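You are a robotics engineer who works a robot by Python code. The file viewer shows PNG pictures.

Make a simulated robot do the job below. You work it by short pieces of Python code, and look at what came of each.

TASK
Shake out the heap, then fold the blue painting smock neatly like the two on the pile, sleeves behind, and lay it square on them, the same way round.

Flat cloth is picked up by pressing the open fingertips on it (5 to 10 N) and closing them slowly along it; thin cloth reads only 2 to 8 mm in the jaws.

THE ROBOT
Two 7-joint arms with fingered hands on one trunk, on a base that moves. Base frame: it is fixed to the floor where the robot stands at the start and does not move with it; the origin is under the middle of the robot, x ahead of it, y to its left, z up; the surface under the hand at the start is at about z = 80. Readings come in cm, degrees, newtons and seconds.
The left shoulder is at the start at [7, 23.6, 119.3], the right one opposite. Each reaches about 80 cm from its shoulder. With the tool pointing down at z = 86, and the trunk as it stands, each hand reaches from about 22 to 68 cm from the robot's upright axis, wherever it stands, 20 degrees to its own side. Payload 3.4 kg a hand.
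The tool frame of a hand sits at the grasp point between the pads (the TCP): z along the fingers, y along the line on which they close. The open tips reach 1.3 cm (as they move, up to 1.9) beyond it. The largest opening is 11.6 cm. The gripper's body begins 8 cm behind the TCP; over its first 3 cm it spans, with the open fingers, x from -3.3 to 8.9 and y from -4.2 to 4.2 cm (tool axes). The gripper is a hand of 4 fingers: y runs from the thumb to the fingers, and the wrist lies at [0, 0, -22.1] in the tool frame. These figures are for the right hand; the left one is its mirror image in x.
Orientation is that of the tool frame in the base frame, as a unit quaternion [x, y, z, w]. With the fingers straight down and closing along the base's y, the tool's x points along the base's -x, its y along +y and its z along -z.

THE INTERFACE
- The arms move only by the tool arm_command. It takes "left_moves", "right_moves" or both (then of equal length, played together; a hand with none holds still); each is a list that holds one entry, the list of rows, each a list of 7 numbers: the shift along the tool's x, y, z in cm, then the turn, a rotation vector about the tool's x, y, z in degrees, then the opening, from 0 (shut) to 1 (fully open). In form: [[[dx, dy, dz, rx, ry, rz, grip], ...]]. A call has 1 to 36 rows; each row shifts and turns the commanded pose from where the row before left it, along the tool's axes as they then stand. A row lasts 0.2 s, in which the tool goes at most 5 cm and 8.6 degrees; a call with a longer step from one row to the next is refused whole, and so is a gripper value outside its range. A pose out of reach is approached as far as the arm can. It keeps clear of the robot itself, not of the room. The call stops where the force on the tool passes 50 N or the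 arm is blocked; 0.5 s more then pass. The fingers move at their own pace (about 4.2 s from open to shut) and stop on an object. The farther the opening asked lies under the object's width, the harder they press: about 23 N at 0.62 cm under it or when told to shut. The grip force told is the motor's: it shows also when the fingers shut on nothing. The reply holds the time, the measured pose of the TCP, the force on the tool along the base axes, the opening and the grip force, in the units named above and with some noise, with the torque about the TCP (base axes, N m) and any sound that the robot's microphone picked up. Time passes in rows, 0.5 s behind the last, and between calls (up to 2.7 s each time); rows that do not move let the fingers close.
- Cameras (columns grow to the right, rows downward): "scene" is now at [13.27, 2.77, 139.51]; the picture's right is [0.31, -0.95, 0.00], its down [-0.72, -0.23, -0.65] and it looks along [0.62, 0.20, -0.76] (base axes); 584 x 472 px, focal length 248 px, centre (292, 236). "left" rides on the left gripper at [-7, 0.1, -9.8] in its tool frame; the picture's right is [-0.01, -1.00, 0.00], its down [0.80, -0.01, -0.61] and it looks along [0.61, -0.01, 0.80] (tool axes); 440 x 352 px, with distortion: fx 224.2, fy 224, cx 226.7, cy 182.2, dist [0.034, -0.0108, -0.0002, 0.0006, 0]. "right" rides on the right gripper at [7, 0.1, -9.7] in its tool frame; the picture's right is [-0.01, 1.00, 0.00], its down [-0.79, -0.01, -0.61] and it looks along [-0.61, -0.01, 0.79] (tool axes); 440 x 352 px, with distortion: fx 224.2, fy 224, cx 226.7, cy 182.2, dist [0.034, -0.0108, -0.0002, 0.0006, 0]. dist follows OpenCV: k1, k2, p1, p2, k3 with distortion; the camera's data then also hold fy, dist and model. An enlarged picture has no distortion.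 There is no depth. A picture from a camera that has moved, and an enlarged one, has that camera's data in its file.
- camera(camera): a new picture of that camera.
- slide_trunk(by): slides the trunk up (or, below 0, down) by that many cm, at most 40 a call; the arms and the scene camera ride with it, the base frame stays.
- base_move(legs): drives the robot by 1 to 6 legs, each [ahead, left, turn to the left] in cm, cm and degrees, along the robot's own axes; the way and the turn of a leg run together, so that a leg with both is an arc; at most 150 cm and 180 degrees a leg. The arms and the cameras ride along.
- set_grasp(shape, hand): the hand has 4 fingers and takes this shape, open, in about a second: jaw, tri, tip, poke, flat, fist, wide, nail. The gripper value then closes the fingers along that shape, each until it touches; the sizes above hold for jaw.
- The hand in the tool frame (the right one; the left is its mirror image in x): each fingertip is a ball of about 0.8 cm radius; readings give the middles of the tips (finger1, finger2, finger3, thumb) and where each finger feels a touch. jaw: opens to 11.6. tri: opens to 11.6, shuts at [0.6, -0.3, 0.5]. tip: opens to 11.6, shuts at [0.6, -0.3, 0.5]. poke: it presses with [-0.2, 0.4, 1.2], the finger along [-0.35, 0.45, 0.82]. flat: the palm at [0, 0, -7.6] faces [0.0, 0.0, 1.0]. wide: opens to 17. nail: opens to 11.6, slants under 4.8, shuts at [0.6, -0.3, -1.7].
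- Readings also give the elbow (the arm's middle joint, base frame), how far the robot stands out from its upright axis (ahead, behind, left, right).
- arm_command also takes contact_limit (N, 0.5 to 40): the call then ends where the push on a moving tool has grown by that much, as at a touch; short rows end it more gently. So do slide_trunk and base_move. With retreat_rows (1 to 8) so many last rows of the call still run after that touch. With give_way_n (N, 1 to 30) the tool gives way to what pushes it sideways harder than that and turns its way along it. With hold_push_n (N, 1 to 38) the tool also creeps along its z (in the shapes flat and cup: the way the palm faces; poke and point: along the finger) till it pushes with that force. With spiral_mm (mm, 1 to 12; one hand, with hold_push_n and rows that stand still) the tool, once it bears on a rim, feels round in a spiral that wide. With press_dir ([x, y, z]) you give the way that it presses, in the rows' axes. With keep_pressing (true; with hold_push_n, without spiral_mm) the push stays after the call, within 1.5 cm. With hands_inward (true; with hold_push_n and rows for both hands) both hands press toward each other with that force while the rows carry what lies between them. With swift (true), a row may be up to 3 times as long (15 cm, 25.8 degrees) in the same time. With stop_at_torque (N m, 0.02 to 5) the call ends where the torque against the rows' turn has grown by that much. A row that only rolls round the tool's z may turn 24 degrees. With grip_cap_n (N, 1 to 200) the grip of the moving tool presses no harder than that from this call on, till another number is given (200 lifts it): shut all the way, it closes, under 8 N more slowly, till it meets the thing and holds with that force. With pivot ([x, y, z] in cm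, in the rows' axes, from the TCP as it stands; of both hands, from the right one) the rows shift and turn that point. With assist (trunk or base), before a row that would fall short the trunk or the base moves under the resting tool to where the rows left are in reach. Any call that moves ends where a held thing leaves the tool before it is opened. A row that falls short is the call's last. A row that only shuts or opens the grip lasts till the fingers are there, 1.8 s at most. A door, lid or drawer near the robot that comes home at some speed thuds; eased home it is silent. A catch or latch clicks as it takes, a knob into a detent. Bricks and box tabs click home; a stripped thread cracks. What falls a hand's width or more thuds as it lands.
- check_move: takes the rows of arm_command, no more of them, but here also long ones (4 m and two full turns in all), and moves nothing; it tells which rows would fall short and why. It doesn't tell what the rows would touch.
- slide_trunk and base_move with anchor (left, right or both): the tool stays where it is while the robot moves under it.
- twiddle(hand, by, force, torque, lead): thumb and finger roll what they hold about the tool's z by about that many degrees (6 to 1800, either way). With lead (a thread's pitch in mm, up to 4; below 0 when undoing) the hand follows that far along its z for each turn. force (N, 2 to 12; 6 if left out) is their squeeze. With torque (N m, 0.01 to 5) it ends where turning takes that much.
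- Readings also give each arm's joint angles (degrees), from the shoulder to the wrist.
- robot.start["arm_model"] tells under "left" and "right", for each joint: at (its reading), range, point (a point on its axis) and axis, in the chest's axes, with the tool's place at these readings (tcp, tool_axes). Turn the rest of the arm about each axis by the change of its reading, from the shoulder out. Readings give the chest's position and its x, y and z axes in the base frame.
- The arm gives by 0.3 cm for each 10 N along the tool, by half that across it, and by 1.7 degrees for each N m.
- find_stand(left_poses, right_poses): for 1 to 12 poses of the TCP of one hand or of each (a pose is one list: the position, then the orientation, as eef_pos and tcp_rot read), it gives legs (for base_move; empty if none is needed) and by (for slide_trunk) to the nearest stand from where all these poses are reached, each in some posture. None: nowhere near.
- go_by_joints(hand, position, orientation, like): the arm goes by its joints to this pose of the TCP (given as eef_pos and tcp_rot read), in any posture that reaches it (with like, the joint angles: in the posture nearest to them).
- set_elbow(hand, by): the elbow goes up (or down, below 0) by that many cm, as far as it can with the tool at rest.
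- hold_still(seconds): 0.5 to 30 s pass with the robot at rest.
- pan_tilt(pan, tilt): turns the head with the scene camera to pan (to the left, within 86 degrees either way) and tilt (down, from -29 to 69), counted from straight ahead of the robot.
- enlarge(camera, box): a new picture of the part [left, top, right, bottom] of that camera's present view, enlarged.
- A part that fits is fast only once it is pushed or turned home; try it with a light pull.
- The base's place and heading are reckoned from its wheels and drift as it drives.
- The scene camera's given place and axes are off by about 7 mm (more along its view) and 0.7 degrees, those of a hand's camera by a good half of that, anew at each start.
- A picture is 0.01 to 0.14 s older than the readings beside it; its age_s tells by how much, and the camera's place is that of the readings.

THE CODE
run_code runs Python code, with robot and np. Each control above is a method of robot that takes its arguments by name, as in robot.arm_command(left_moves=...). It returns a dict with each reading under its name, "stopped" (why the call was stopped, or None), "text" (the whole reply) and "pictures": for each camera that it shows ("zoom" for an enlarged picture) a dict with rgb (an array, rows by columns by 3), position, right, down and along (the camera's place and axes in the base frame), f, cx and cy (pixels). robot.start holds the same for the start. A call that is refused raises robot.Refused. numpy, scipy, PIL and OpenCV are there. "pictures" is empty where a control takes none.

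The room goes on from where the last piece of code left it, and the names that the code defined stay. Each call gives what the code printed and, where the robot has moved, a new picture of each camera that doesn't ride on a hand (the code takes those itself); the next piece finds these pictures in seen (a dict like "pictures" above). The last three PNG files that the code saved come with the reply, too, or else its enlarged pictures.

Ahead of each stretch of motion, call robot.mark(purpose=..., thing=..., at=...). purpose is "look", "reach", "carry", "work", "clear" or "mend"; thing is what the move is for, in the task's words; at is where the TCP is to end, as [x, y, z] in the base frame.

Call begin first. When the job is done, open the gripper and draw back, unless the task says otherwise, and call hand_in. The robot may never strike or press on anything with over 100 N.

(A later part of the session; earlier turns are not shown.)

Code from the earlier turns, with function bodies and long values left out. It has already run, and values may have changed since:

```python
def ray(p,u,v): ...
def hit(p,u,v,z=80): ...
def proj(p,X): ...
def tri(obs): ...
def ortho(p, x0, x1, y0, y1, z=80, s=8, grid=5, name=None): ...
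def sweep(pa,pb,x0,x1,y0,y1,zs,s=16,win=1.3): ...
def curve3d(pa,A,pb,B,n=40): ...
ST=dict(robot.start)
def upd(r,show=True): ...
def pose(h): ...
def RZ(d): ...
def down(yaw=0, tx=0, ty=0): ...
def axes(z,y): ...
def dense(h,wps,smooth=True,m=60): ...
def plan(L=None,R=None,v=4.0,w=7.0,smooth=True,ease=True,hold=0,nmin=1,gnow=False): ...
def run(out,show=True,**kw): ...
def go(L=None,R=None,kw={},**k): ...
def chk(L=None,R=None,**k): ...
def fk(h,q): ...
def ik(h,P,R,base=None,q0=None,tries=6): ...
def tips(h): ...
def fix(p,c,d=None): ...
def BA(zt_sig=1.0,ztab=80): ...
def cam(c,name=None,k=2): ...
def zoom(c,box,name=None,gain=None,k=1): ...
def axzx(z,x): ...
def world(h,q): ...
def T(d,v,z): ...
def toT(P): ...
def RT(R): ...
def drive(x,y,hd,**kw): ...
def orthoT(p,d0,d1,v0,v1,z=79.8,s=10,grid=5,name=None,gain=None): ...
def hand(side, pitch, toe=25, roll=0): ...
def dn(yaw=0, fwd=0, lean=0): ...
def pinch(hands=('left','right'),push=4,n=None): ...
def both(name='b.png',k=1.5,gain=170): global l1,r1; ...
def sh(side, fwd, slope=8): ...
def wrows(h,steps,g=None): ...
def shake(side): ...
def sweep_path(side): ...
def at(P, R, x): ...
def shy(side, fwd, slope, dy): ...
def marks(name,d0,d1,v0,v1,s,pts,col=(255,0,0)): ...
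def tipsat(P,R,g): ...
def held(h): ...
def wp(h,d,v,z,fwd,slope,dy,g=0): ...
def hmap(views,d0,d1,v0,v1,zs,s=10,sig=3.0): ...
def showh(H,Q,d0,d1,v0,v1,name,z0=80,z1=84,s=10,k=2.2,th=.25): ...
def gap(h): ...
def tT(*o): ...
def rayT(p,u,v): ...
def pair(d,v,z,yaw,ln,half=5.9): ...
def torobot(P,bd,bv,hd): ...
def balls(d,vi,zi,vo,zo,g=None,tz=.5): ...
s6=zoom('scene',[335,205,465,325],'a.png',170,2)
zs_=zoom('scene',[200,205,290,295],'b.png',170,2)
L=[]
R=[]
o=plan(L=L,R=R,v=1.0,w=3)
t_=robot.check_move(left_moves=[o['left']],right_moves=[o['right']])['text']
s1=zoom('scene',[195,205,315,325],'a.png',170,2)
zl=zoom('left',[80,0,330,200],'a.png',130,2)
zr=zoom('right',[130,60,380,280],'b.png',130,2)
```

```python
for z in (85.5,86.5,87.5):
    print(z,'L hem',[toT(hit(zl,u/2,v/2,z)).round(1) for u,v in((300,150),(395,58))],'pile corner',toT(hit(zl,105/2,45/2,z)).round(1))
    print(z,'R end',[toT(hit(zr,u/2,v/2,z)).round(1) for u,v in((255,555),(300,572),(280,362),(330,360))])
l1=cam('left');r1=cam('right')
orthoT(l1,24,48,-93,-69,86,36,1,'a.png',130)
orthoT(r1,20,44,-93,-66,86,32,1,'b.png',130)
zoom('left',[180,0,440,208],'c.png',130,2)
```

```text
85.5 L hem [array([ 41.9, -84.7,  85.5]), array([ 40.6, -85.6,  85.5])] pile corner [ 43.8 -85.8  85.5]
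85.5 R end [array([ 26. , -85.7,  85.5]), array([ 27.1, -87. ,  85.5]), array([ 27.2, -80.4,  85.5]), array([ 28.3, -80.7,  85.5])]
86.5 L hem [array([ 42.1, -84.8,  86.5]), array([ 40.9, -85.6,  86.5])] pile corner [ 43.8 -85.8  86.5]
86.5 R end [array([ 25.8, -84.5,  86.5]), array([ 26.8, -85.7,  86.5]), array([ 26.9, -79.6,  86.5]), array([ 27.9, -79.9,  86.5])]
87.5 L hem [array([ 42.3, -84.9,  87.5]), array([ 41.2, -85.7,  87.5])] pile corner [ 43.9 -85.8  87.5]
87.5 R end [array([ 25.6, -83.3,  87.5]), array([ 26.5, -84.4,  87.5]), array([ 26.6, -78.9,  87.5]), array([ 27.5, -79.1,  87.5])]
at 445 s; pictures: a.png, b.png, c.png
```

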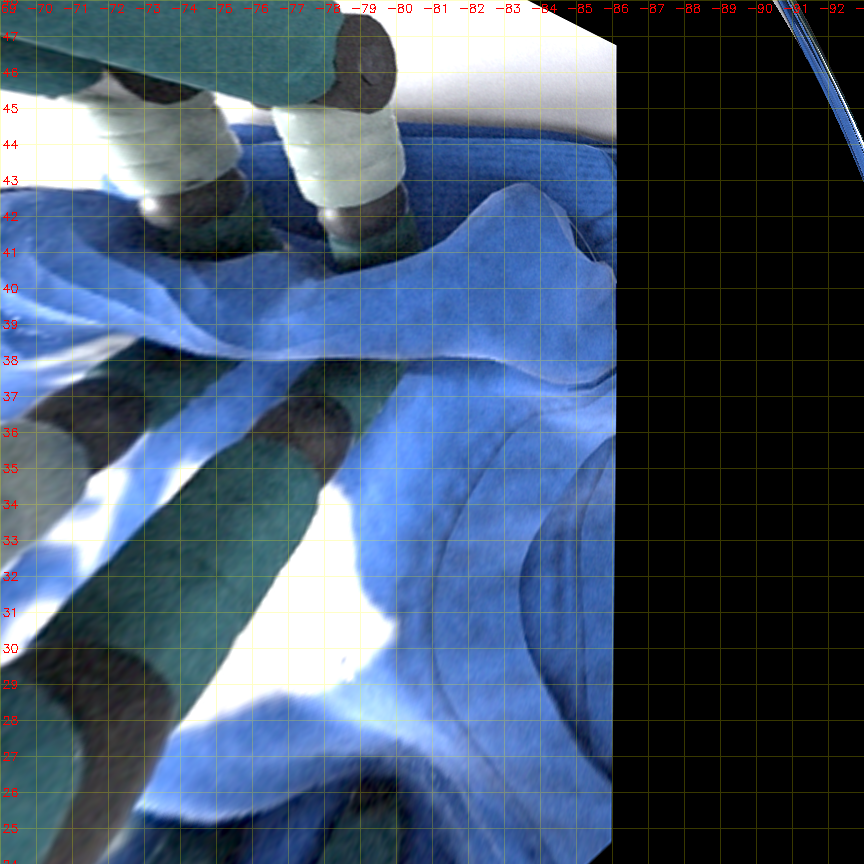

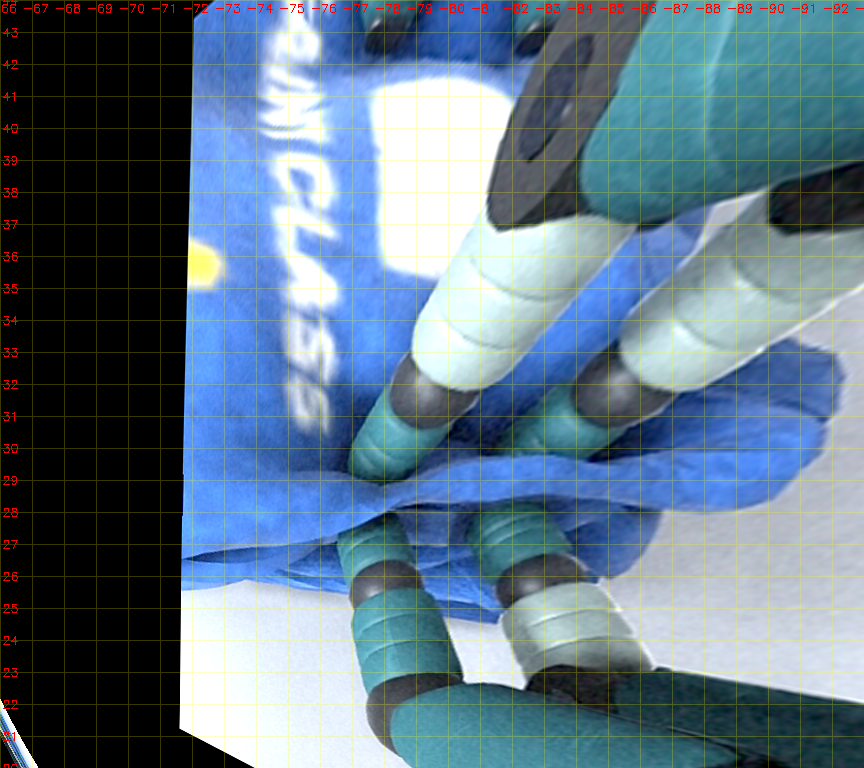

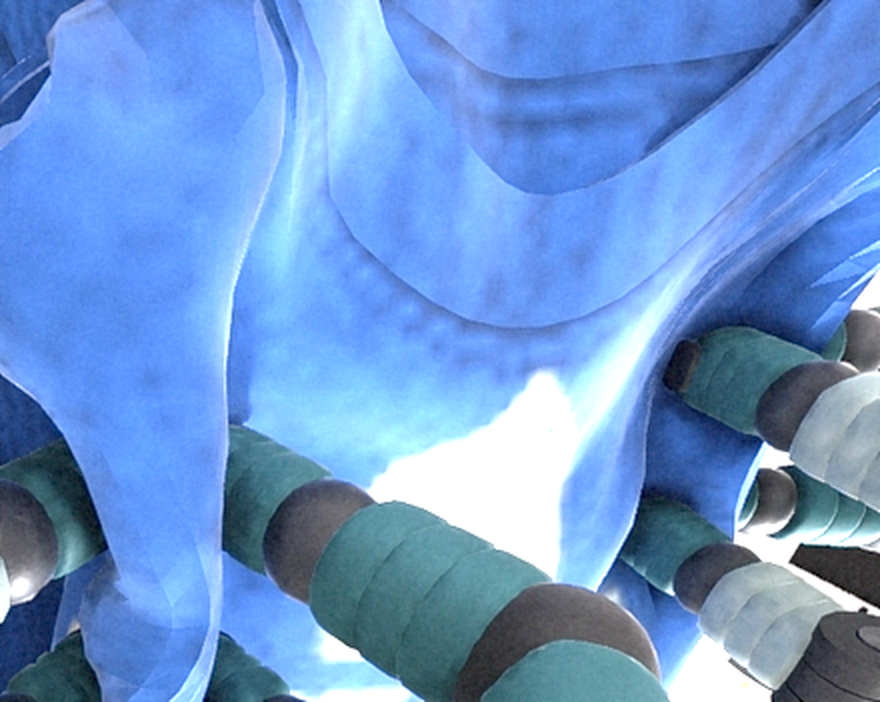

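```python
a,c=pair(33.9,-78.1,88.2,-91.3,25,6.7)
run(plan(L=[(*a,0)],R=[(*c,0)],v=.4,w=3,ease=False),show=False)
def pballs(side,ri,zi,ro,zo,cd=33.9,cv=-78.1,yaw=-91.3):
    # inner/outer ball at these distances from the packet's centre line
    s=np.hypot(ro-ri,zi-zo);ln=np.degrees(np.arctan2(zi-zo,ro-ri))
    R=RZ(yaw)*dn(0,0,-side*ln);u=side*np.array([-np.sin(np.radians(yaw)),np.cos(np.radians(yaw))])*(ri+ro)/2
    return (T(cd+u[0],cv+u[1],(zi+zo)/2)-R.apply([0,0,.45]),R,float(np.clip((s-1.6)/11.6,0,1)))
robot.mark(purpose='clear',thing='folded smock on the pile',at=list(map(float,T(44,-78.3,97))))
W=[(5.7,88.5,8.6,87.2),(5.8,88.9,10.3,87.1),(6.0,89.6,11.8,87.4)]
o=plan(L=[pballs(1,*w) for w in W],R=[pballs(-1,*w) for w in W],v=1,w=3,nmin=10,ease=False)
t_=robot.check_move(left_moves=[o['left']],right_moves=[o['right']])['text'];print(t_,len(o['left']))
if 'every row is in reach' in t_:
    run(o)
    both('a.png')
    W=[(6.4,92.5,12.3,90.5),(7.5,98,13.5,96.3)]
    o=plan(L=[pballs(1,*w) for w in W],R=[pballs(-1,*w) for w in W],v=2,w=3)
    t_=robot.check_move(left_moves=[o['left']],right_moves=[o['right']])['text'];print(t_,len(o['left']))
    if 'every row is in reach' in t_: run(o)
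s1=zoom('scene',[195,205,315,325],'b.png',170,2)
both('c.png')
```

```text
every row is in reach
left fingertips at the last pose, as now bent (base frame): [[83.6, -14.1, 88.5], [83.4, -10.3, 88.3], [81.7, -10.5, 88.9], [81.9, -14.3, 89.1]]
right fingertips at the last pose, as now bent (base frame): [[65.4, -12.1, 88.9], [65.9, -15.9, 88.8], [64.3, -16.0, 88.3], [63.7, -12.5, 88.2]] 10
t 449.3 stopped None
  left [ 82.75 -12.23  88.91] z [-0.35 -0.04 -0.93] F [0.9, 0.1, -0.4] w 4.5 gf 0.0 J [83.2, 32.3, -100.5, 44.4, -67.1, 88.4, -127.9]
  right [ 64.77 -14.04  88.87] z [ 0.35  0.04 -0.94] F [-0.7, 0.9, -0.7] w 4.54 gf 0.1 J [80.4, -1.2, -99.7, 88.2, 63.9, -67.1, 53.5]
every row is in reach
left fingertips at the last pose, as now bent (base frame): [[87.3, -13.8, 96.3], [87.0, -10.0, 96.3], [81.1, -10.6, 98.0], [81.4, -14.3, 98.0]]
right fingertips at the last pose, as now bent (base frame): [[66.0, -12.1, 97.9], [66.5, -15.8, 98.0], [60.5, -16.4, 96.3], [60.1, -12.7, 96.2]] 7
t 451.3 stopped None
  left [ 84.33 -12.12  97.59] z [-0.27 -0.02 -0.96] F [1.3, 0.4, -0.6] w 4.5 gf 0.1 J [93.3, 36.1, -99.5, 51.7, -70.0, 94.2, -122.5]
  right [ 63.17 -14.22  97.59] z [ 0.27  0.02 -0.96] F [-1.1, 0.6, -0.6] w 4.54 gf 0.2 J [89.2, -0.3, -91.2, 91.8, 76.6, -78.8, 51.1]
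at 451 s; pictures: scene, a.png, b.png, c.png
```

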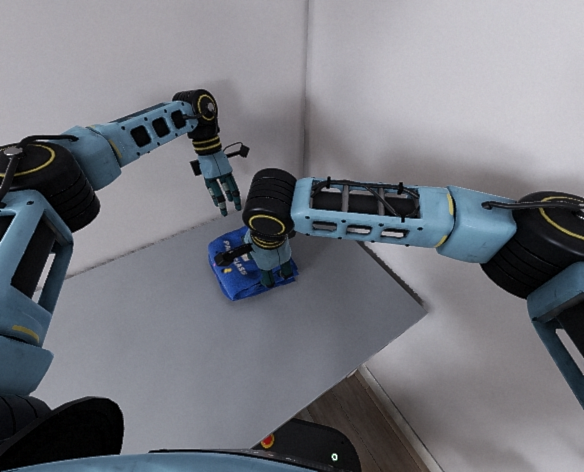

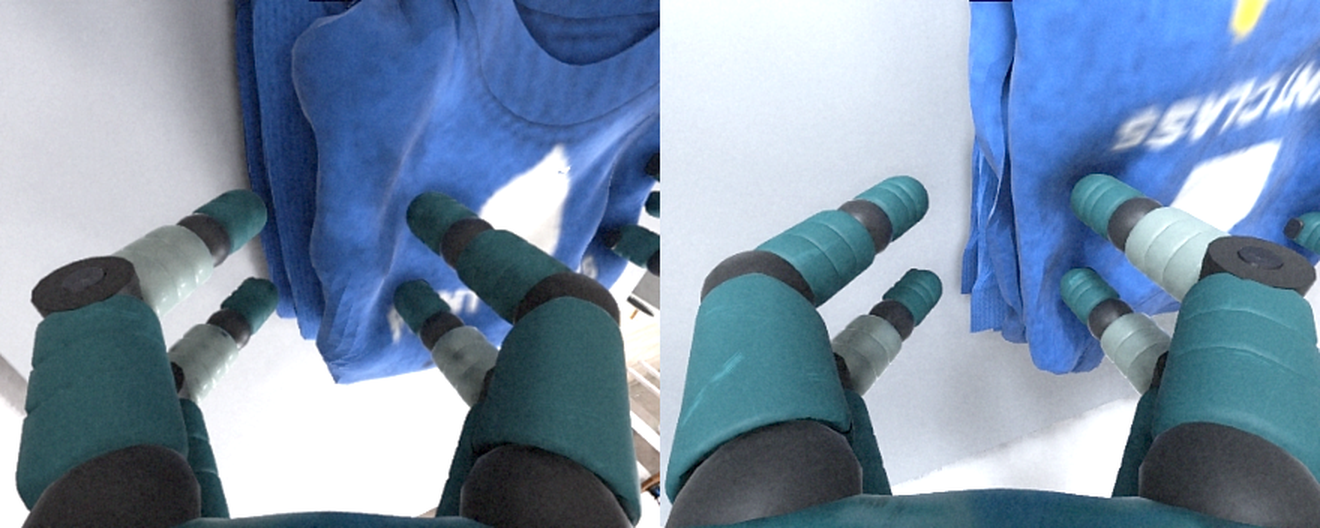

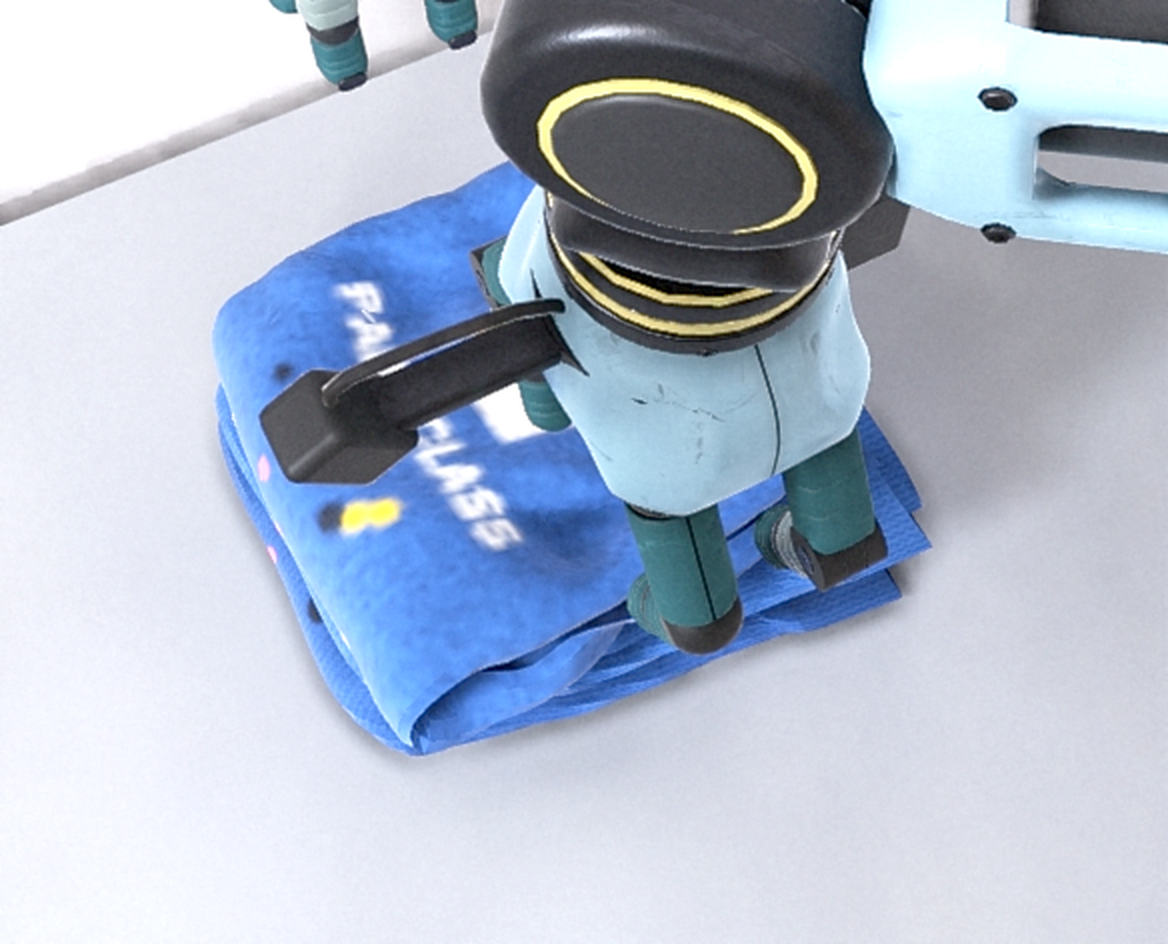

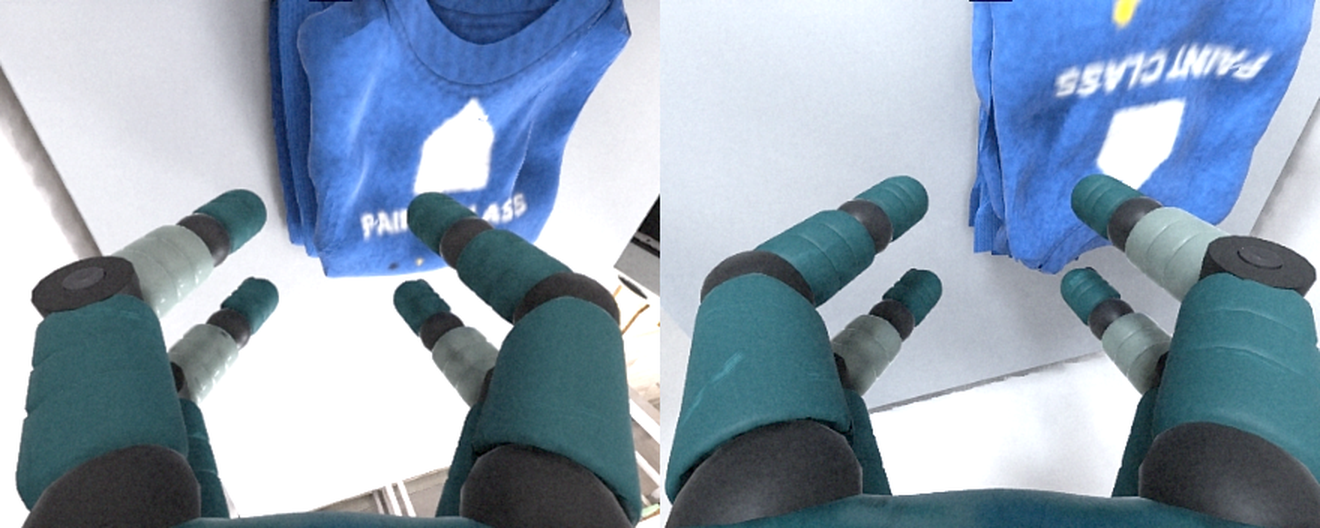

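```python
robot.mark(purpose='clear',thing='folded smock on the pile',at=list(map(float,T(41,-85,104))))
o=plan(L=[(T(41,-85.5,104),RZ(-91.3)*dn(0,-6,-8),.39)],R=[(T(11,-79,98),RZ(-80)*dn(0,0,22),.39)],v=3,w=5)
t_=robot.check_move(left_moves=[o['left']],right_moves=[o['right']])['text'];print(t_,len(o['left']))
y=ik('right',T(11,-79,98),RZ(-80)*dn(0,0,22),tries=1);print(toT(y[3]),toT(ST['right_elbow']))
```

```text
every row is in reach
left fingertips at the last pose, as now bent (base frame): [[84.8, -21.3, 102.9], [84.5, -17.5, 103.3], [78.4, -18.1, 104.1], [78.7, -21.8, 103.7]]
right fingertips at the last pose, as now bent (base frame): [[53.4, -14.3, 98.6], [54.6, -17.9, 98.7], [49.1, -19.6, 96.3], [48.0, -16.0, 96.3]] 7
[ -14.53 -105.21  121.  ] [ -5.52 -98.26 119.7 ]
at 451 s; pictures: scene
```

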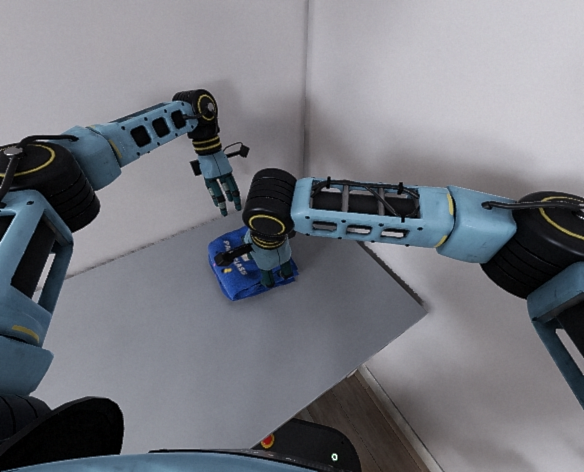

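```python
o=plan(L=[(T(41,-86,103),RZ(-91.3)*dn(0,-4,-10),.39)],v=3,w=5)
t_=robot.check_move(left_moves=[o['left']])['text'];print(t_,len(o['left']))
if 'every row is in reach' in t_: run(o)
l1=cam('left','a.png',2)
zl=zoom('left',[170,30,410,222],'b.png',140,2.6)
zr=zoom('right',[190,0,440,200],'c.png',140,2.6)
```

```text
every row is in reach
left fingertips at the last pose, as now bent (base frame): [[84.8, -21.8, 101.9], [84.5, -18.0, 102.1], [78.4, -18.6, 103.2], [78.7, -22.3, 102.9]] 6
t 453.0 stopped None
  left [ 81.73 -20.25 102.99] z [-0.17  0.05 -0.98] F [1.3, 0.3, -0.3] w 4.54 gf 0.1 J [98.6, 19.4, -100.7, 41.4, -71.9, 98.6, -116.2]
  right [ 63.18 -14.26  97.58] z [ 0.27  0.02 -0.96] F [-1.0, 1.1, -0.6] w 4.54 gf 0.1 J [88.8, -0.4, -91.5, 91.7, 76.3, -78.4, 51.1]
at 453 s; pictures: scene, a.png, b.png, c.png
```

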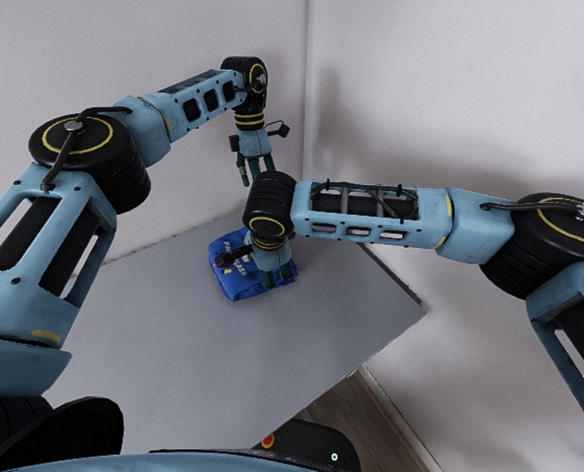

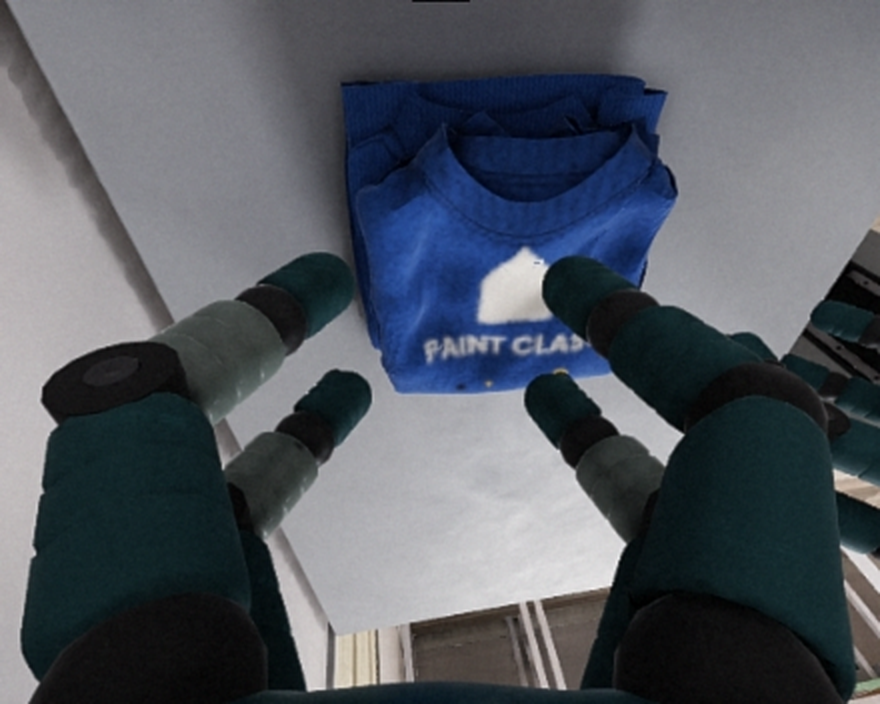

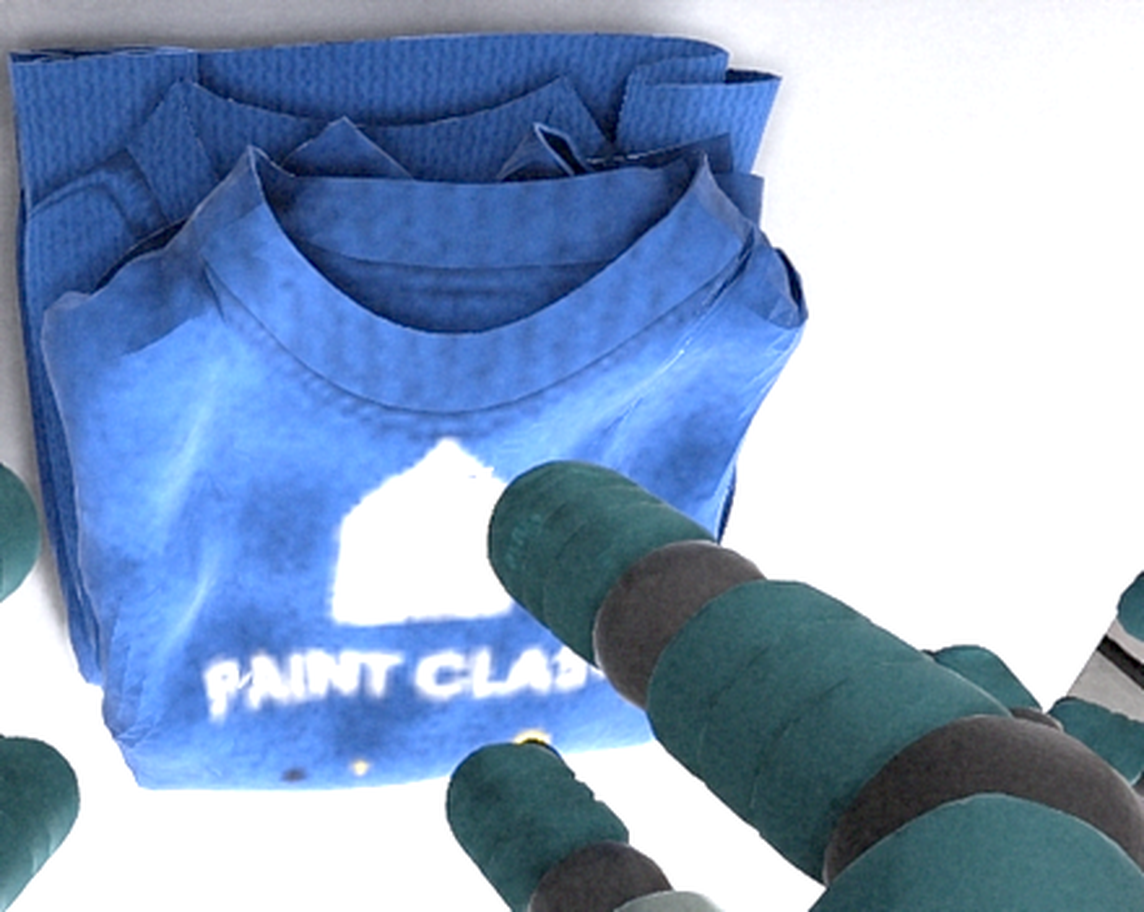

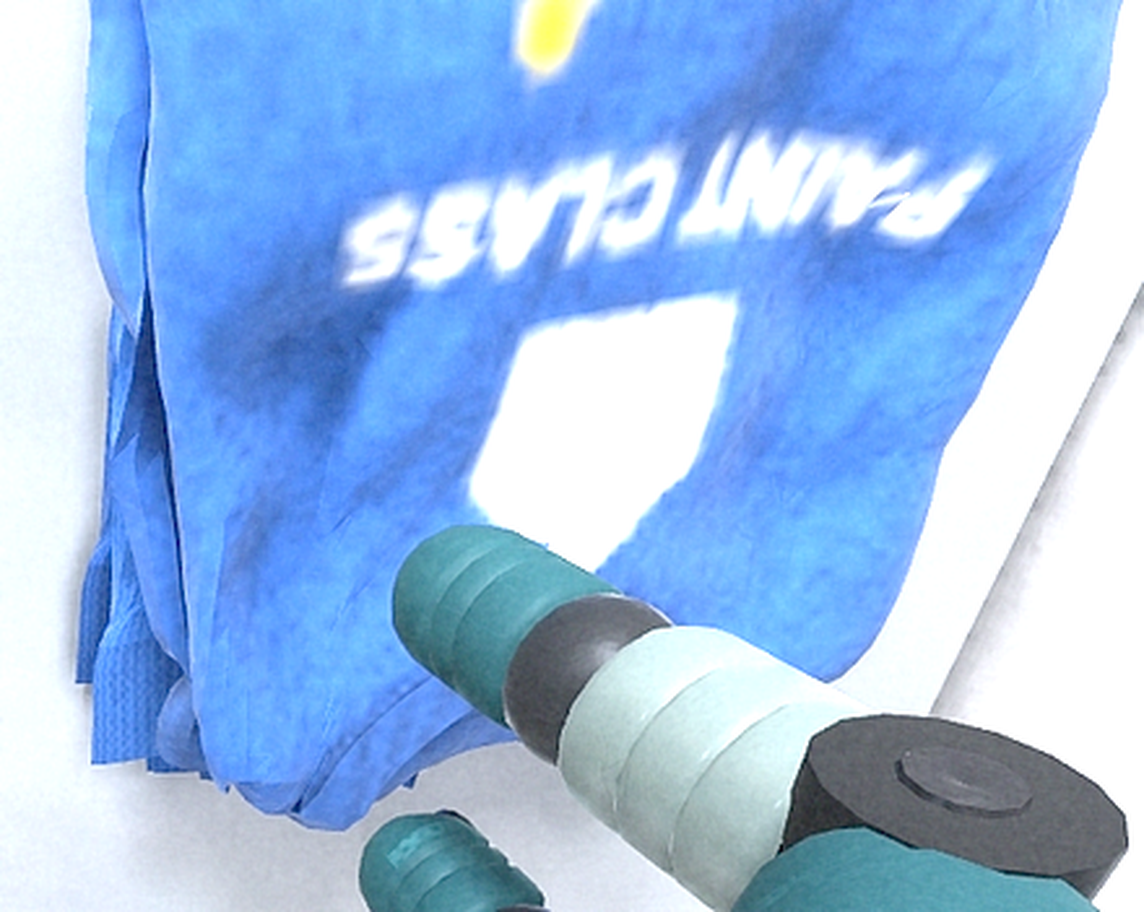

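```python
def t3(*o):
    X,e=tri([(p,u/k,v/k) for p,u,v,k in o]);return toT(X).round(1),e
print('house base L',t3((zl,333,622,2.6),(zr,738,291,2.6)))
print('P foot',t3((zl,214,718,2.6),(zr,996,155,2.6)))
print('T foot',t3((zl,378,697,2.6),(zr,727,135,2.6)))
print('yellow',t3((zl,533,738,2.6),(zr,541,60,2.6)))
print('pile hem near',t3((zl,781,77,2.6),(zr,92,764,2.6)))
print('pile hem near2',t3((zl,727,53,2.6),(zr,148,771,2.6)))
print('my shoulder near',t3((zl,805,315,2.6),(zr,240,800,2.6)))
for z in(84,86,88,89.5): print(z,[toT(hit(zl,u/2.6,v/2.6,z)).round(1)[:2] for u,v in((12,53),(252,146),(705,153),(346,117),(537,123),(732,135),(763,177),(45,312))])
orthoT(zl,20,48,-93,-64,85,30,1,'a.png',140)
orthoT(zl,20,48,-93,-64,88.5,30,1,'b.png',140)
zs2=np.arange(83,93.01,.15)
H,Q=hmap([s1,zl,zr],20,48,-93,-64,zs2,sig=6)
showh(H,Q,20,48,-93,-64,'c.png',85,92,k=3)
for d in range(26,44,2):
    i=int((48-d)*10);print(d,' '.join('%d:%.1f'%(v,H[i,int((-64-v)*10)]) if Q[i,int((-64-v)*10)]>.25 else '%d:-'%v for v in range(-70,-88,-2)))
```

```text
house base L (array([ 37. , -75.9,  88.5]), [0.22, 0.22])
P foot (array([ 40.6, -73.8,  89.7]), [0.28, 0.28])
T foot (array([ 35.7, -73.3,  88.9]), [0.17, 0.17])
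yellow (array([ 31.2, -72. ,  90.1]), [0.12, 0.12])
pile hem near (array([ 24.6, -87.5,  83.3]), [0.22, 0.22])
pile hem near2 (array([ 26.2, -88.1,  83.3]), [0.2, 0.2])
my shoulder near (array([ 26.6, -84.3,  90.2]), [0.08, 0.08])
84 [array([ 43.3, -89.1]), array([ 38.1, -87. ]), array([ 26.4, -86.1]), array([ 35.8, -87.5]), array([ 31. , -87.1]), array([ 25.8, -86.5]), array([ 24.6, -85.5]), array([ 43.5, -83.5])]
86 [array([ 43.3, -89.5]), array([ 38.4, -87.5]), array([ 27.5, -86.7]), array([ 36.3, -87.9]), array([ 31.8, -87.6]), array([ 26.9, -87. ]), array([ 25.9, -86.1]), array([ 43.4, -84.2])]
88 [array([ 43.2, -89.8]), array([ 38.7, -88. ]), array([ 28.7, -87.2]), array([ 36.8, -88.4]), array([ 32.6, -88.1]), array([ 28.1, -87.6]), array([ 27.1, -86.7]), array([ 43.3, -85. ])]
89.5 [array([ 43.1, -90.1]), array([ 38.9, -88.3]), array([ 29.5, -87.7]), array([ 37.1, -88.7]), array([ 33.3, -88.4]), array([ 29., -88.]), array([ 28.1, -87.1]), array([ 43.3, -85.5])]
26 -70:- -72:86.8 -74:86.6 -76:86.6 -78:- -80:- -82:- -84:86.0 -86:-
28 -70:88.1 -72:- -74:88.0 -76:86.5 -78:86.6 -80:- -82:- -84:- -86:-
30 -70:86.9 -72:- -74:- -76:86.5 -78:86.0 -80:- -82:- -84:- -86:-
32 -70:- -72:- -74:- -76:85.6 -78:85.1 -80:- -82:- -84:- -86:-
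34 -70:86.6 -72:- -74:- -76:85.1 -78:83.0 -80:- -82:- -84:- -86:-
36 -70:- -72:- -74:- -76:83.2 -78:- -80:- -82:- -84:- -86:-
38 -70:- -72:89.5 -74:- -76:- -78:- -80:- -82:- -84:- -86:-
40 -70:88.1 -72:- -74:- -76:90.4 -78:- -80:- -82:86.5 -84:- -86:-
42 -70:86.8 -72:- -74:- -76:- -78:- -80:- -82:- -84:- -86:-
at 453 s; pictures: a.png, b.png, c.png
```

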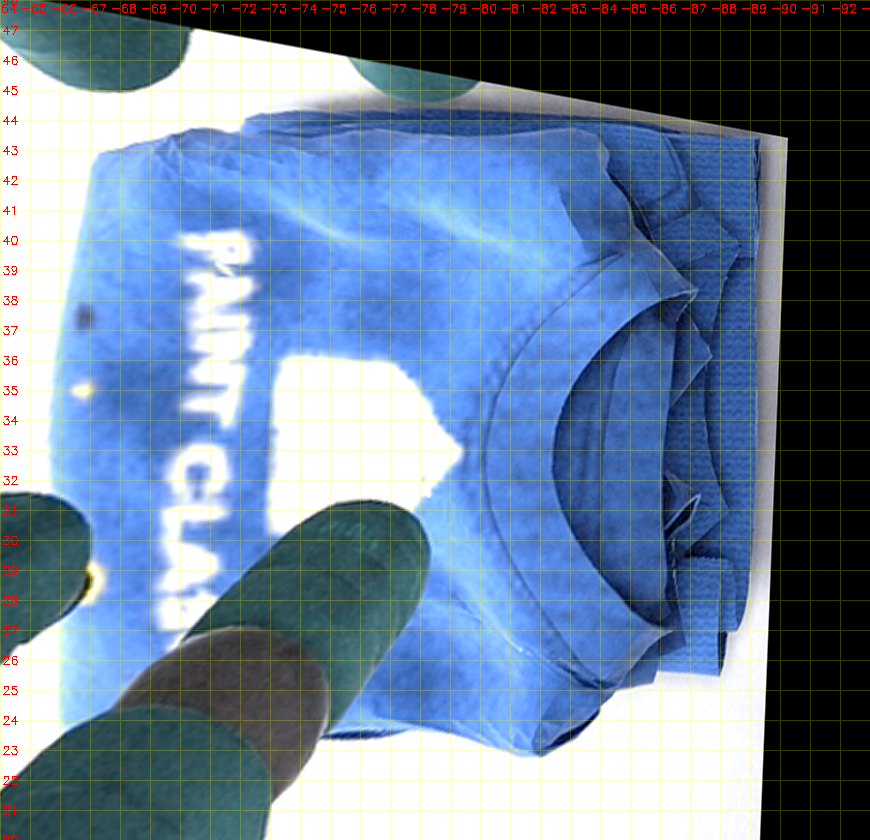

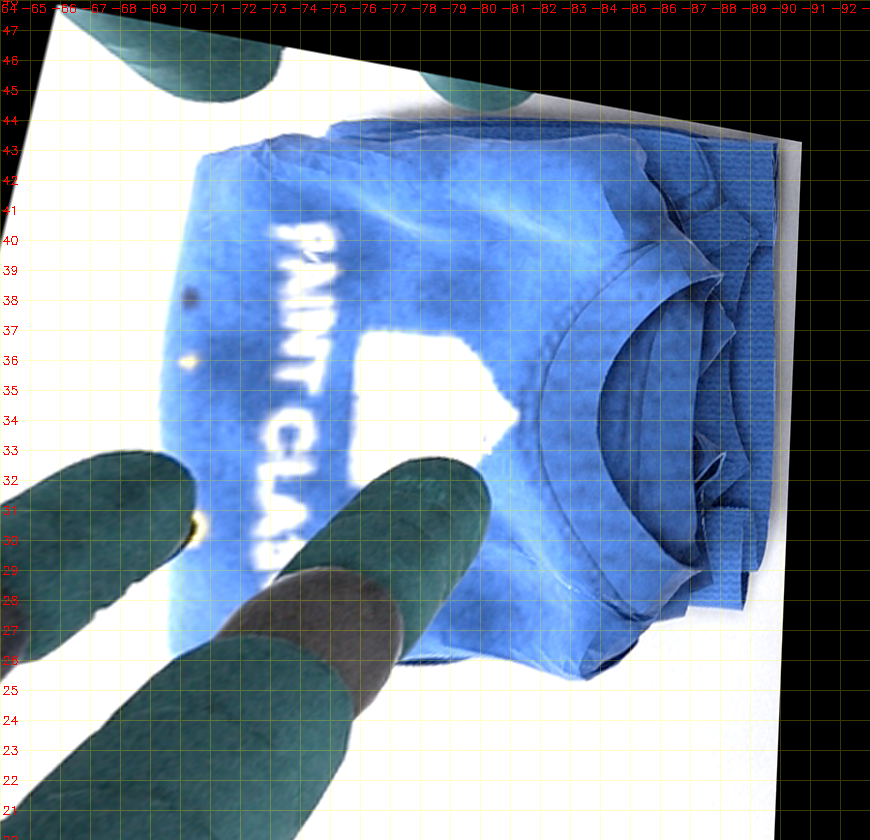

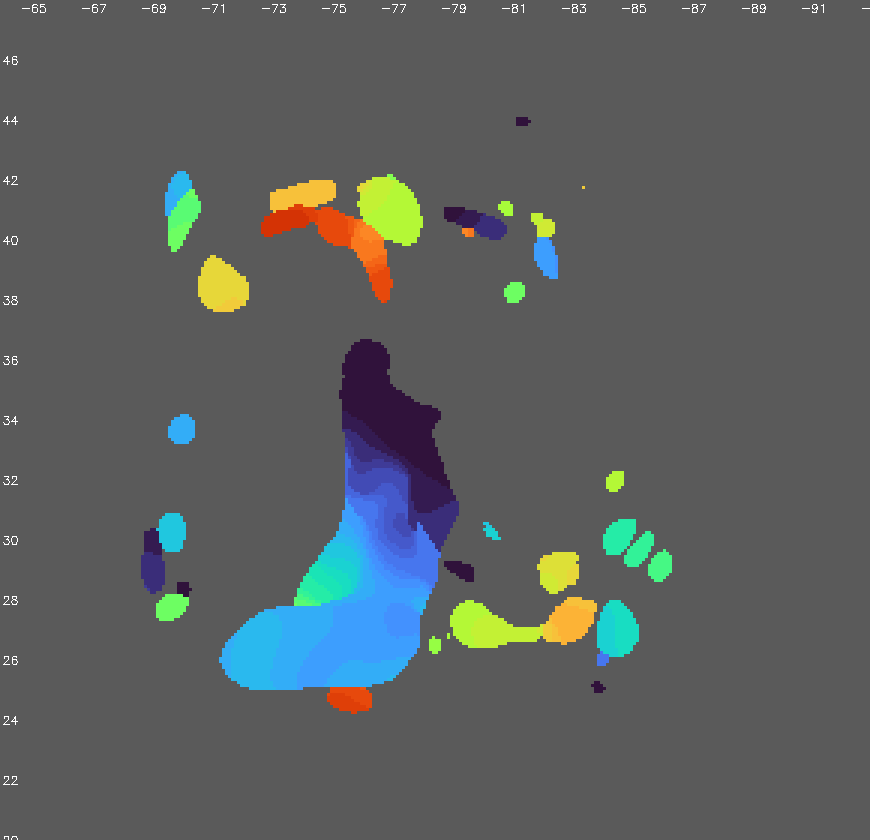

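```python
robot.mark(purpose='clear',thing='folded smock on the pile',at=list(map(float,T(11,-66,97.6))))
upd(robot.base_move(legs=[[-17,0,0]]))
print(toT(pose('left')[0]),toT(pose('right')[0]))
s1=zoom('scene',[200,160,320,280],'a.png',170,2)
zr=zoom('right',[130,100,440,348],'b.png',150,2)
l1=cam('left','c.png',2)
```

```text
t 454.9 stopped None
  left [ 67.71  -9.79 103.14] z [-0.17  0.05 -0.98] F [1.3, 0.0, -0.5] w 4.54 gf 0.0 J [98.7, 19.6, -100.7, 41.6, -71.9, 98.6, -116.2]
  right [49.11 -3.82 97.66] z [ 0.27  0.02 -0.96] F [-1.1, 0.9, -0.7] w 4.54 gf 0.0 J [88.9, -0.3, -91.5, 91.8, 76.2, -78.5, 51.2]
[ 28.3  -73.99 103.14] [ 10.57 -65.8   97.66]
at 455 s; pictures: scene, a.png, b.png, c.png
```

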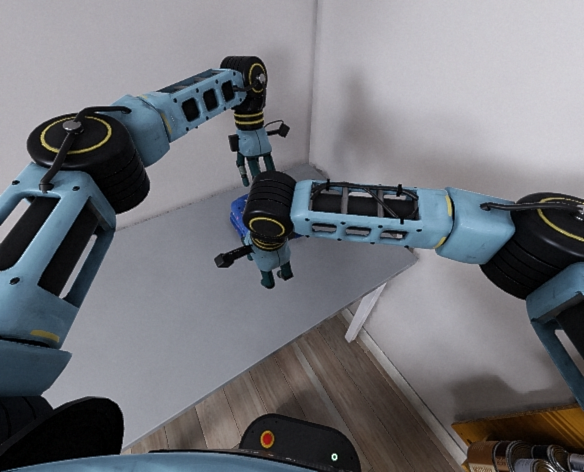

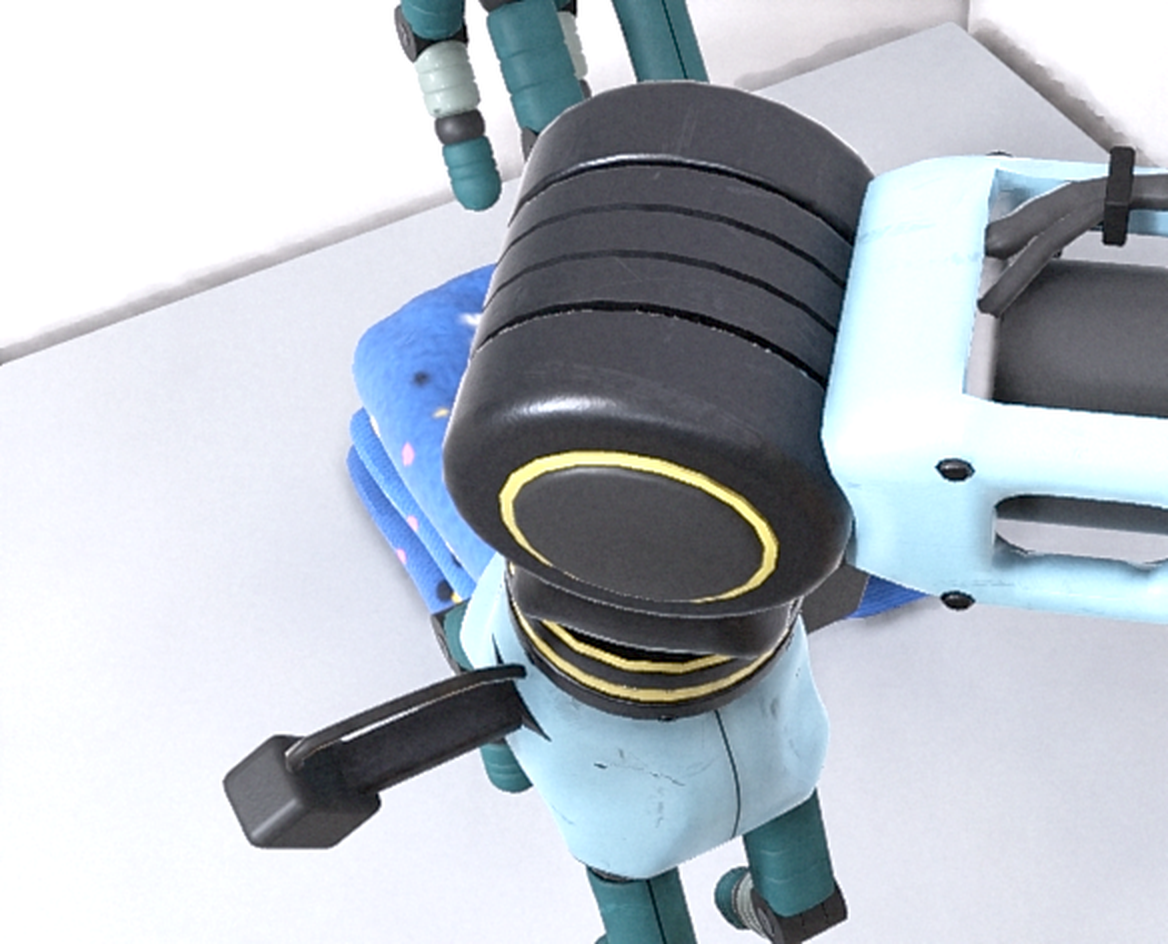

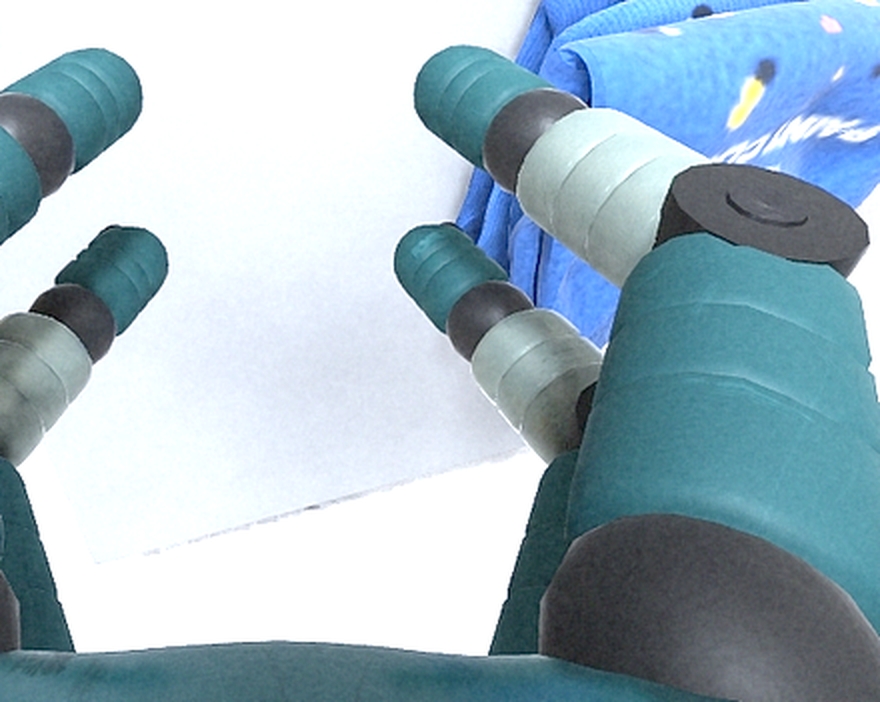

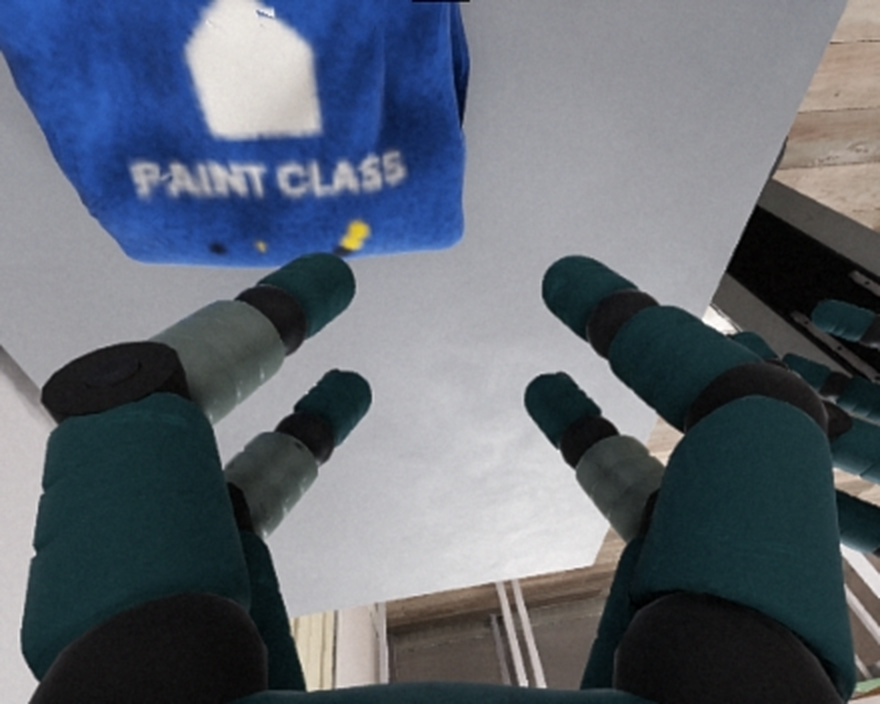

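Request:
hand_in()

```text
Handed in.
```

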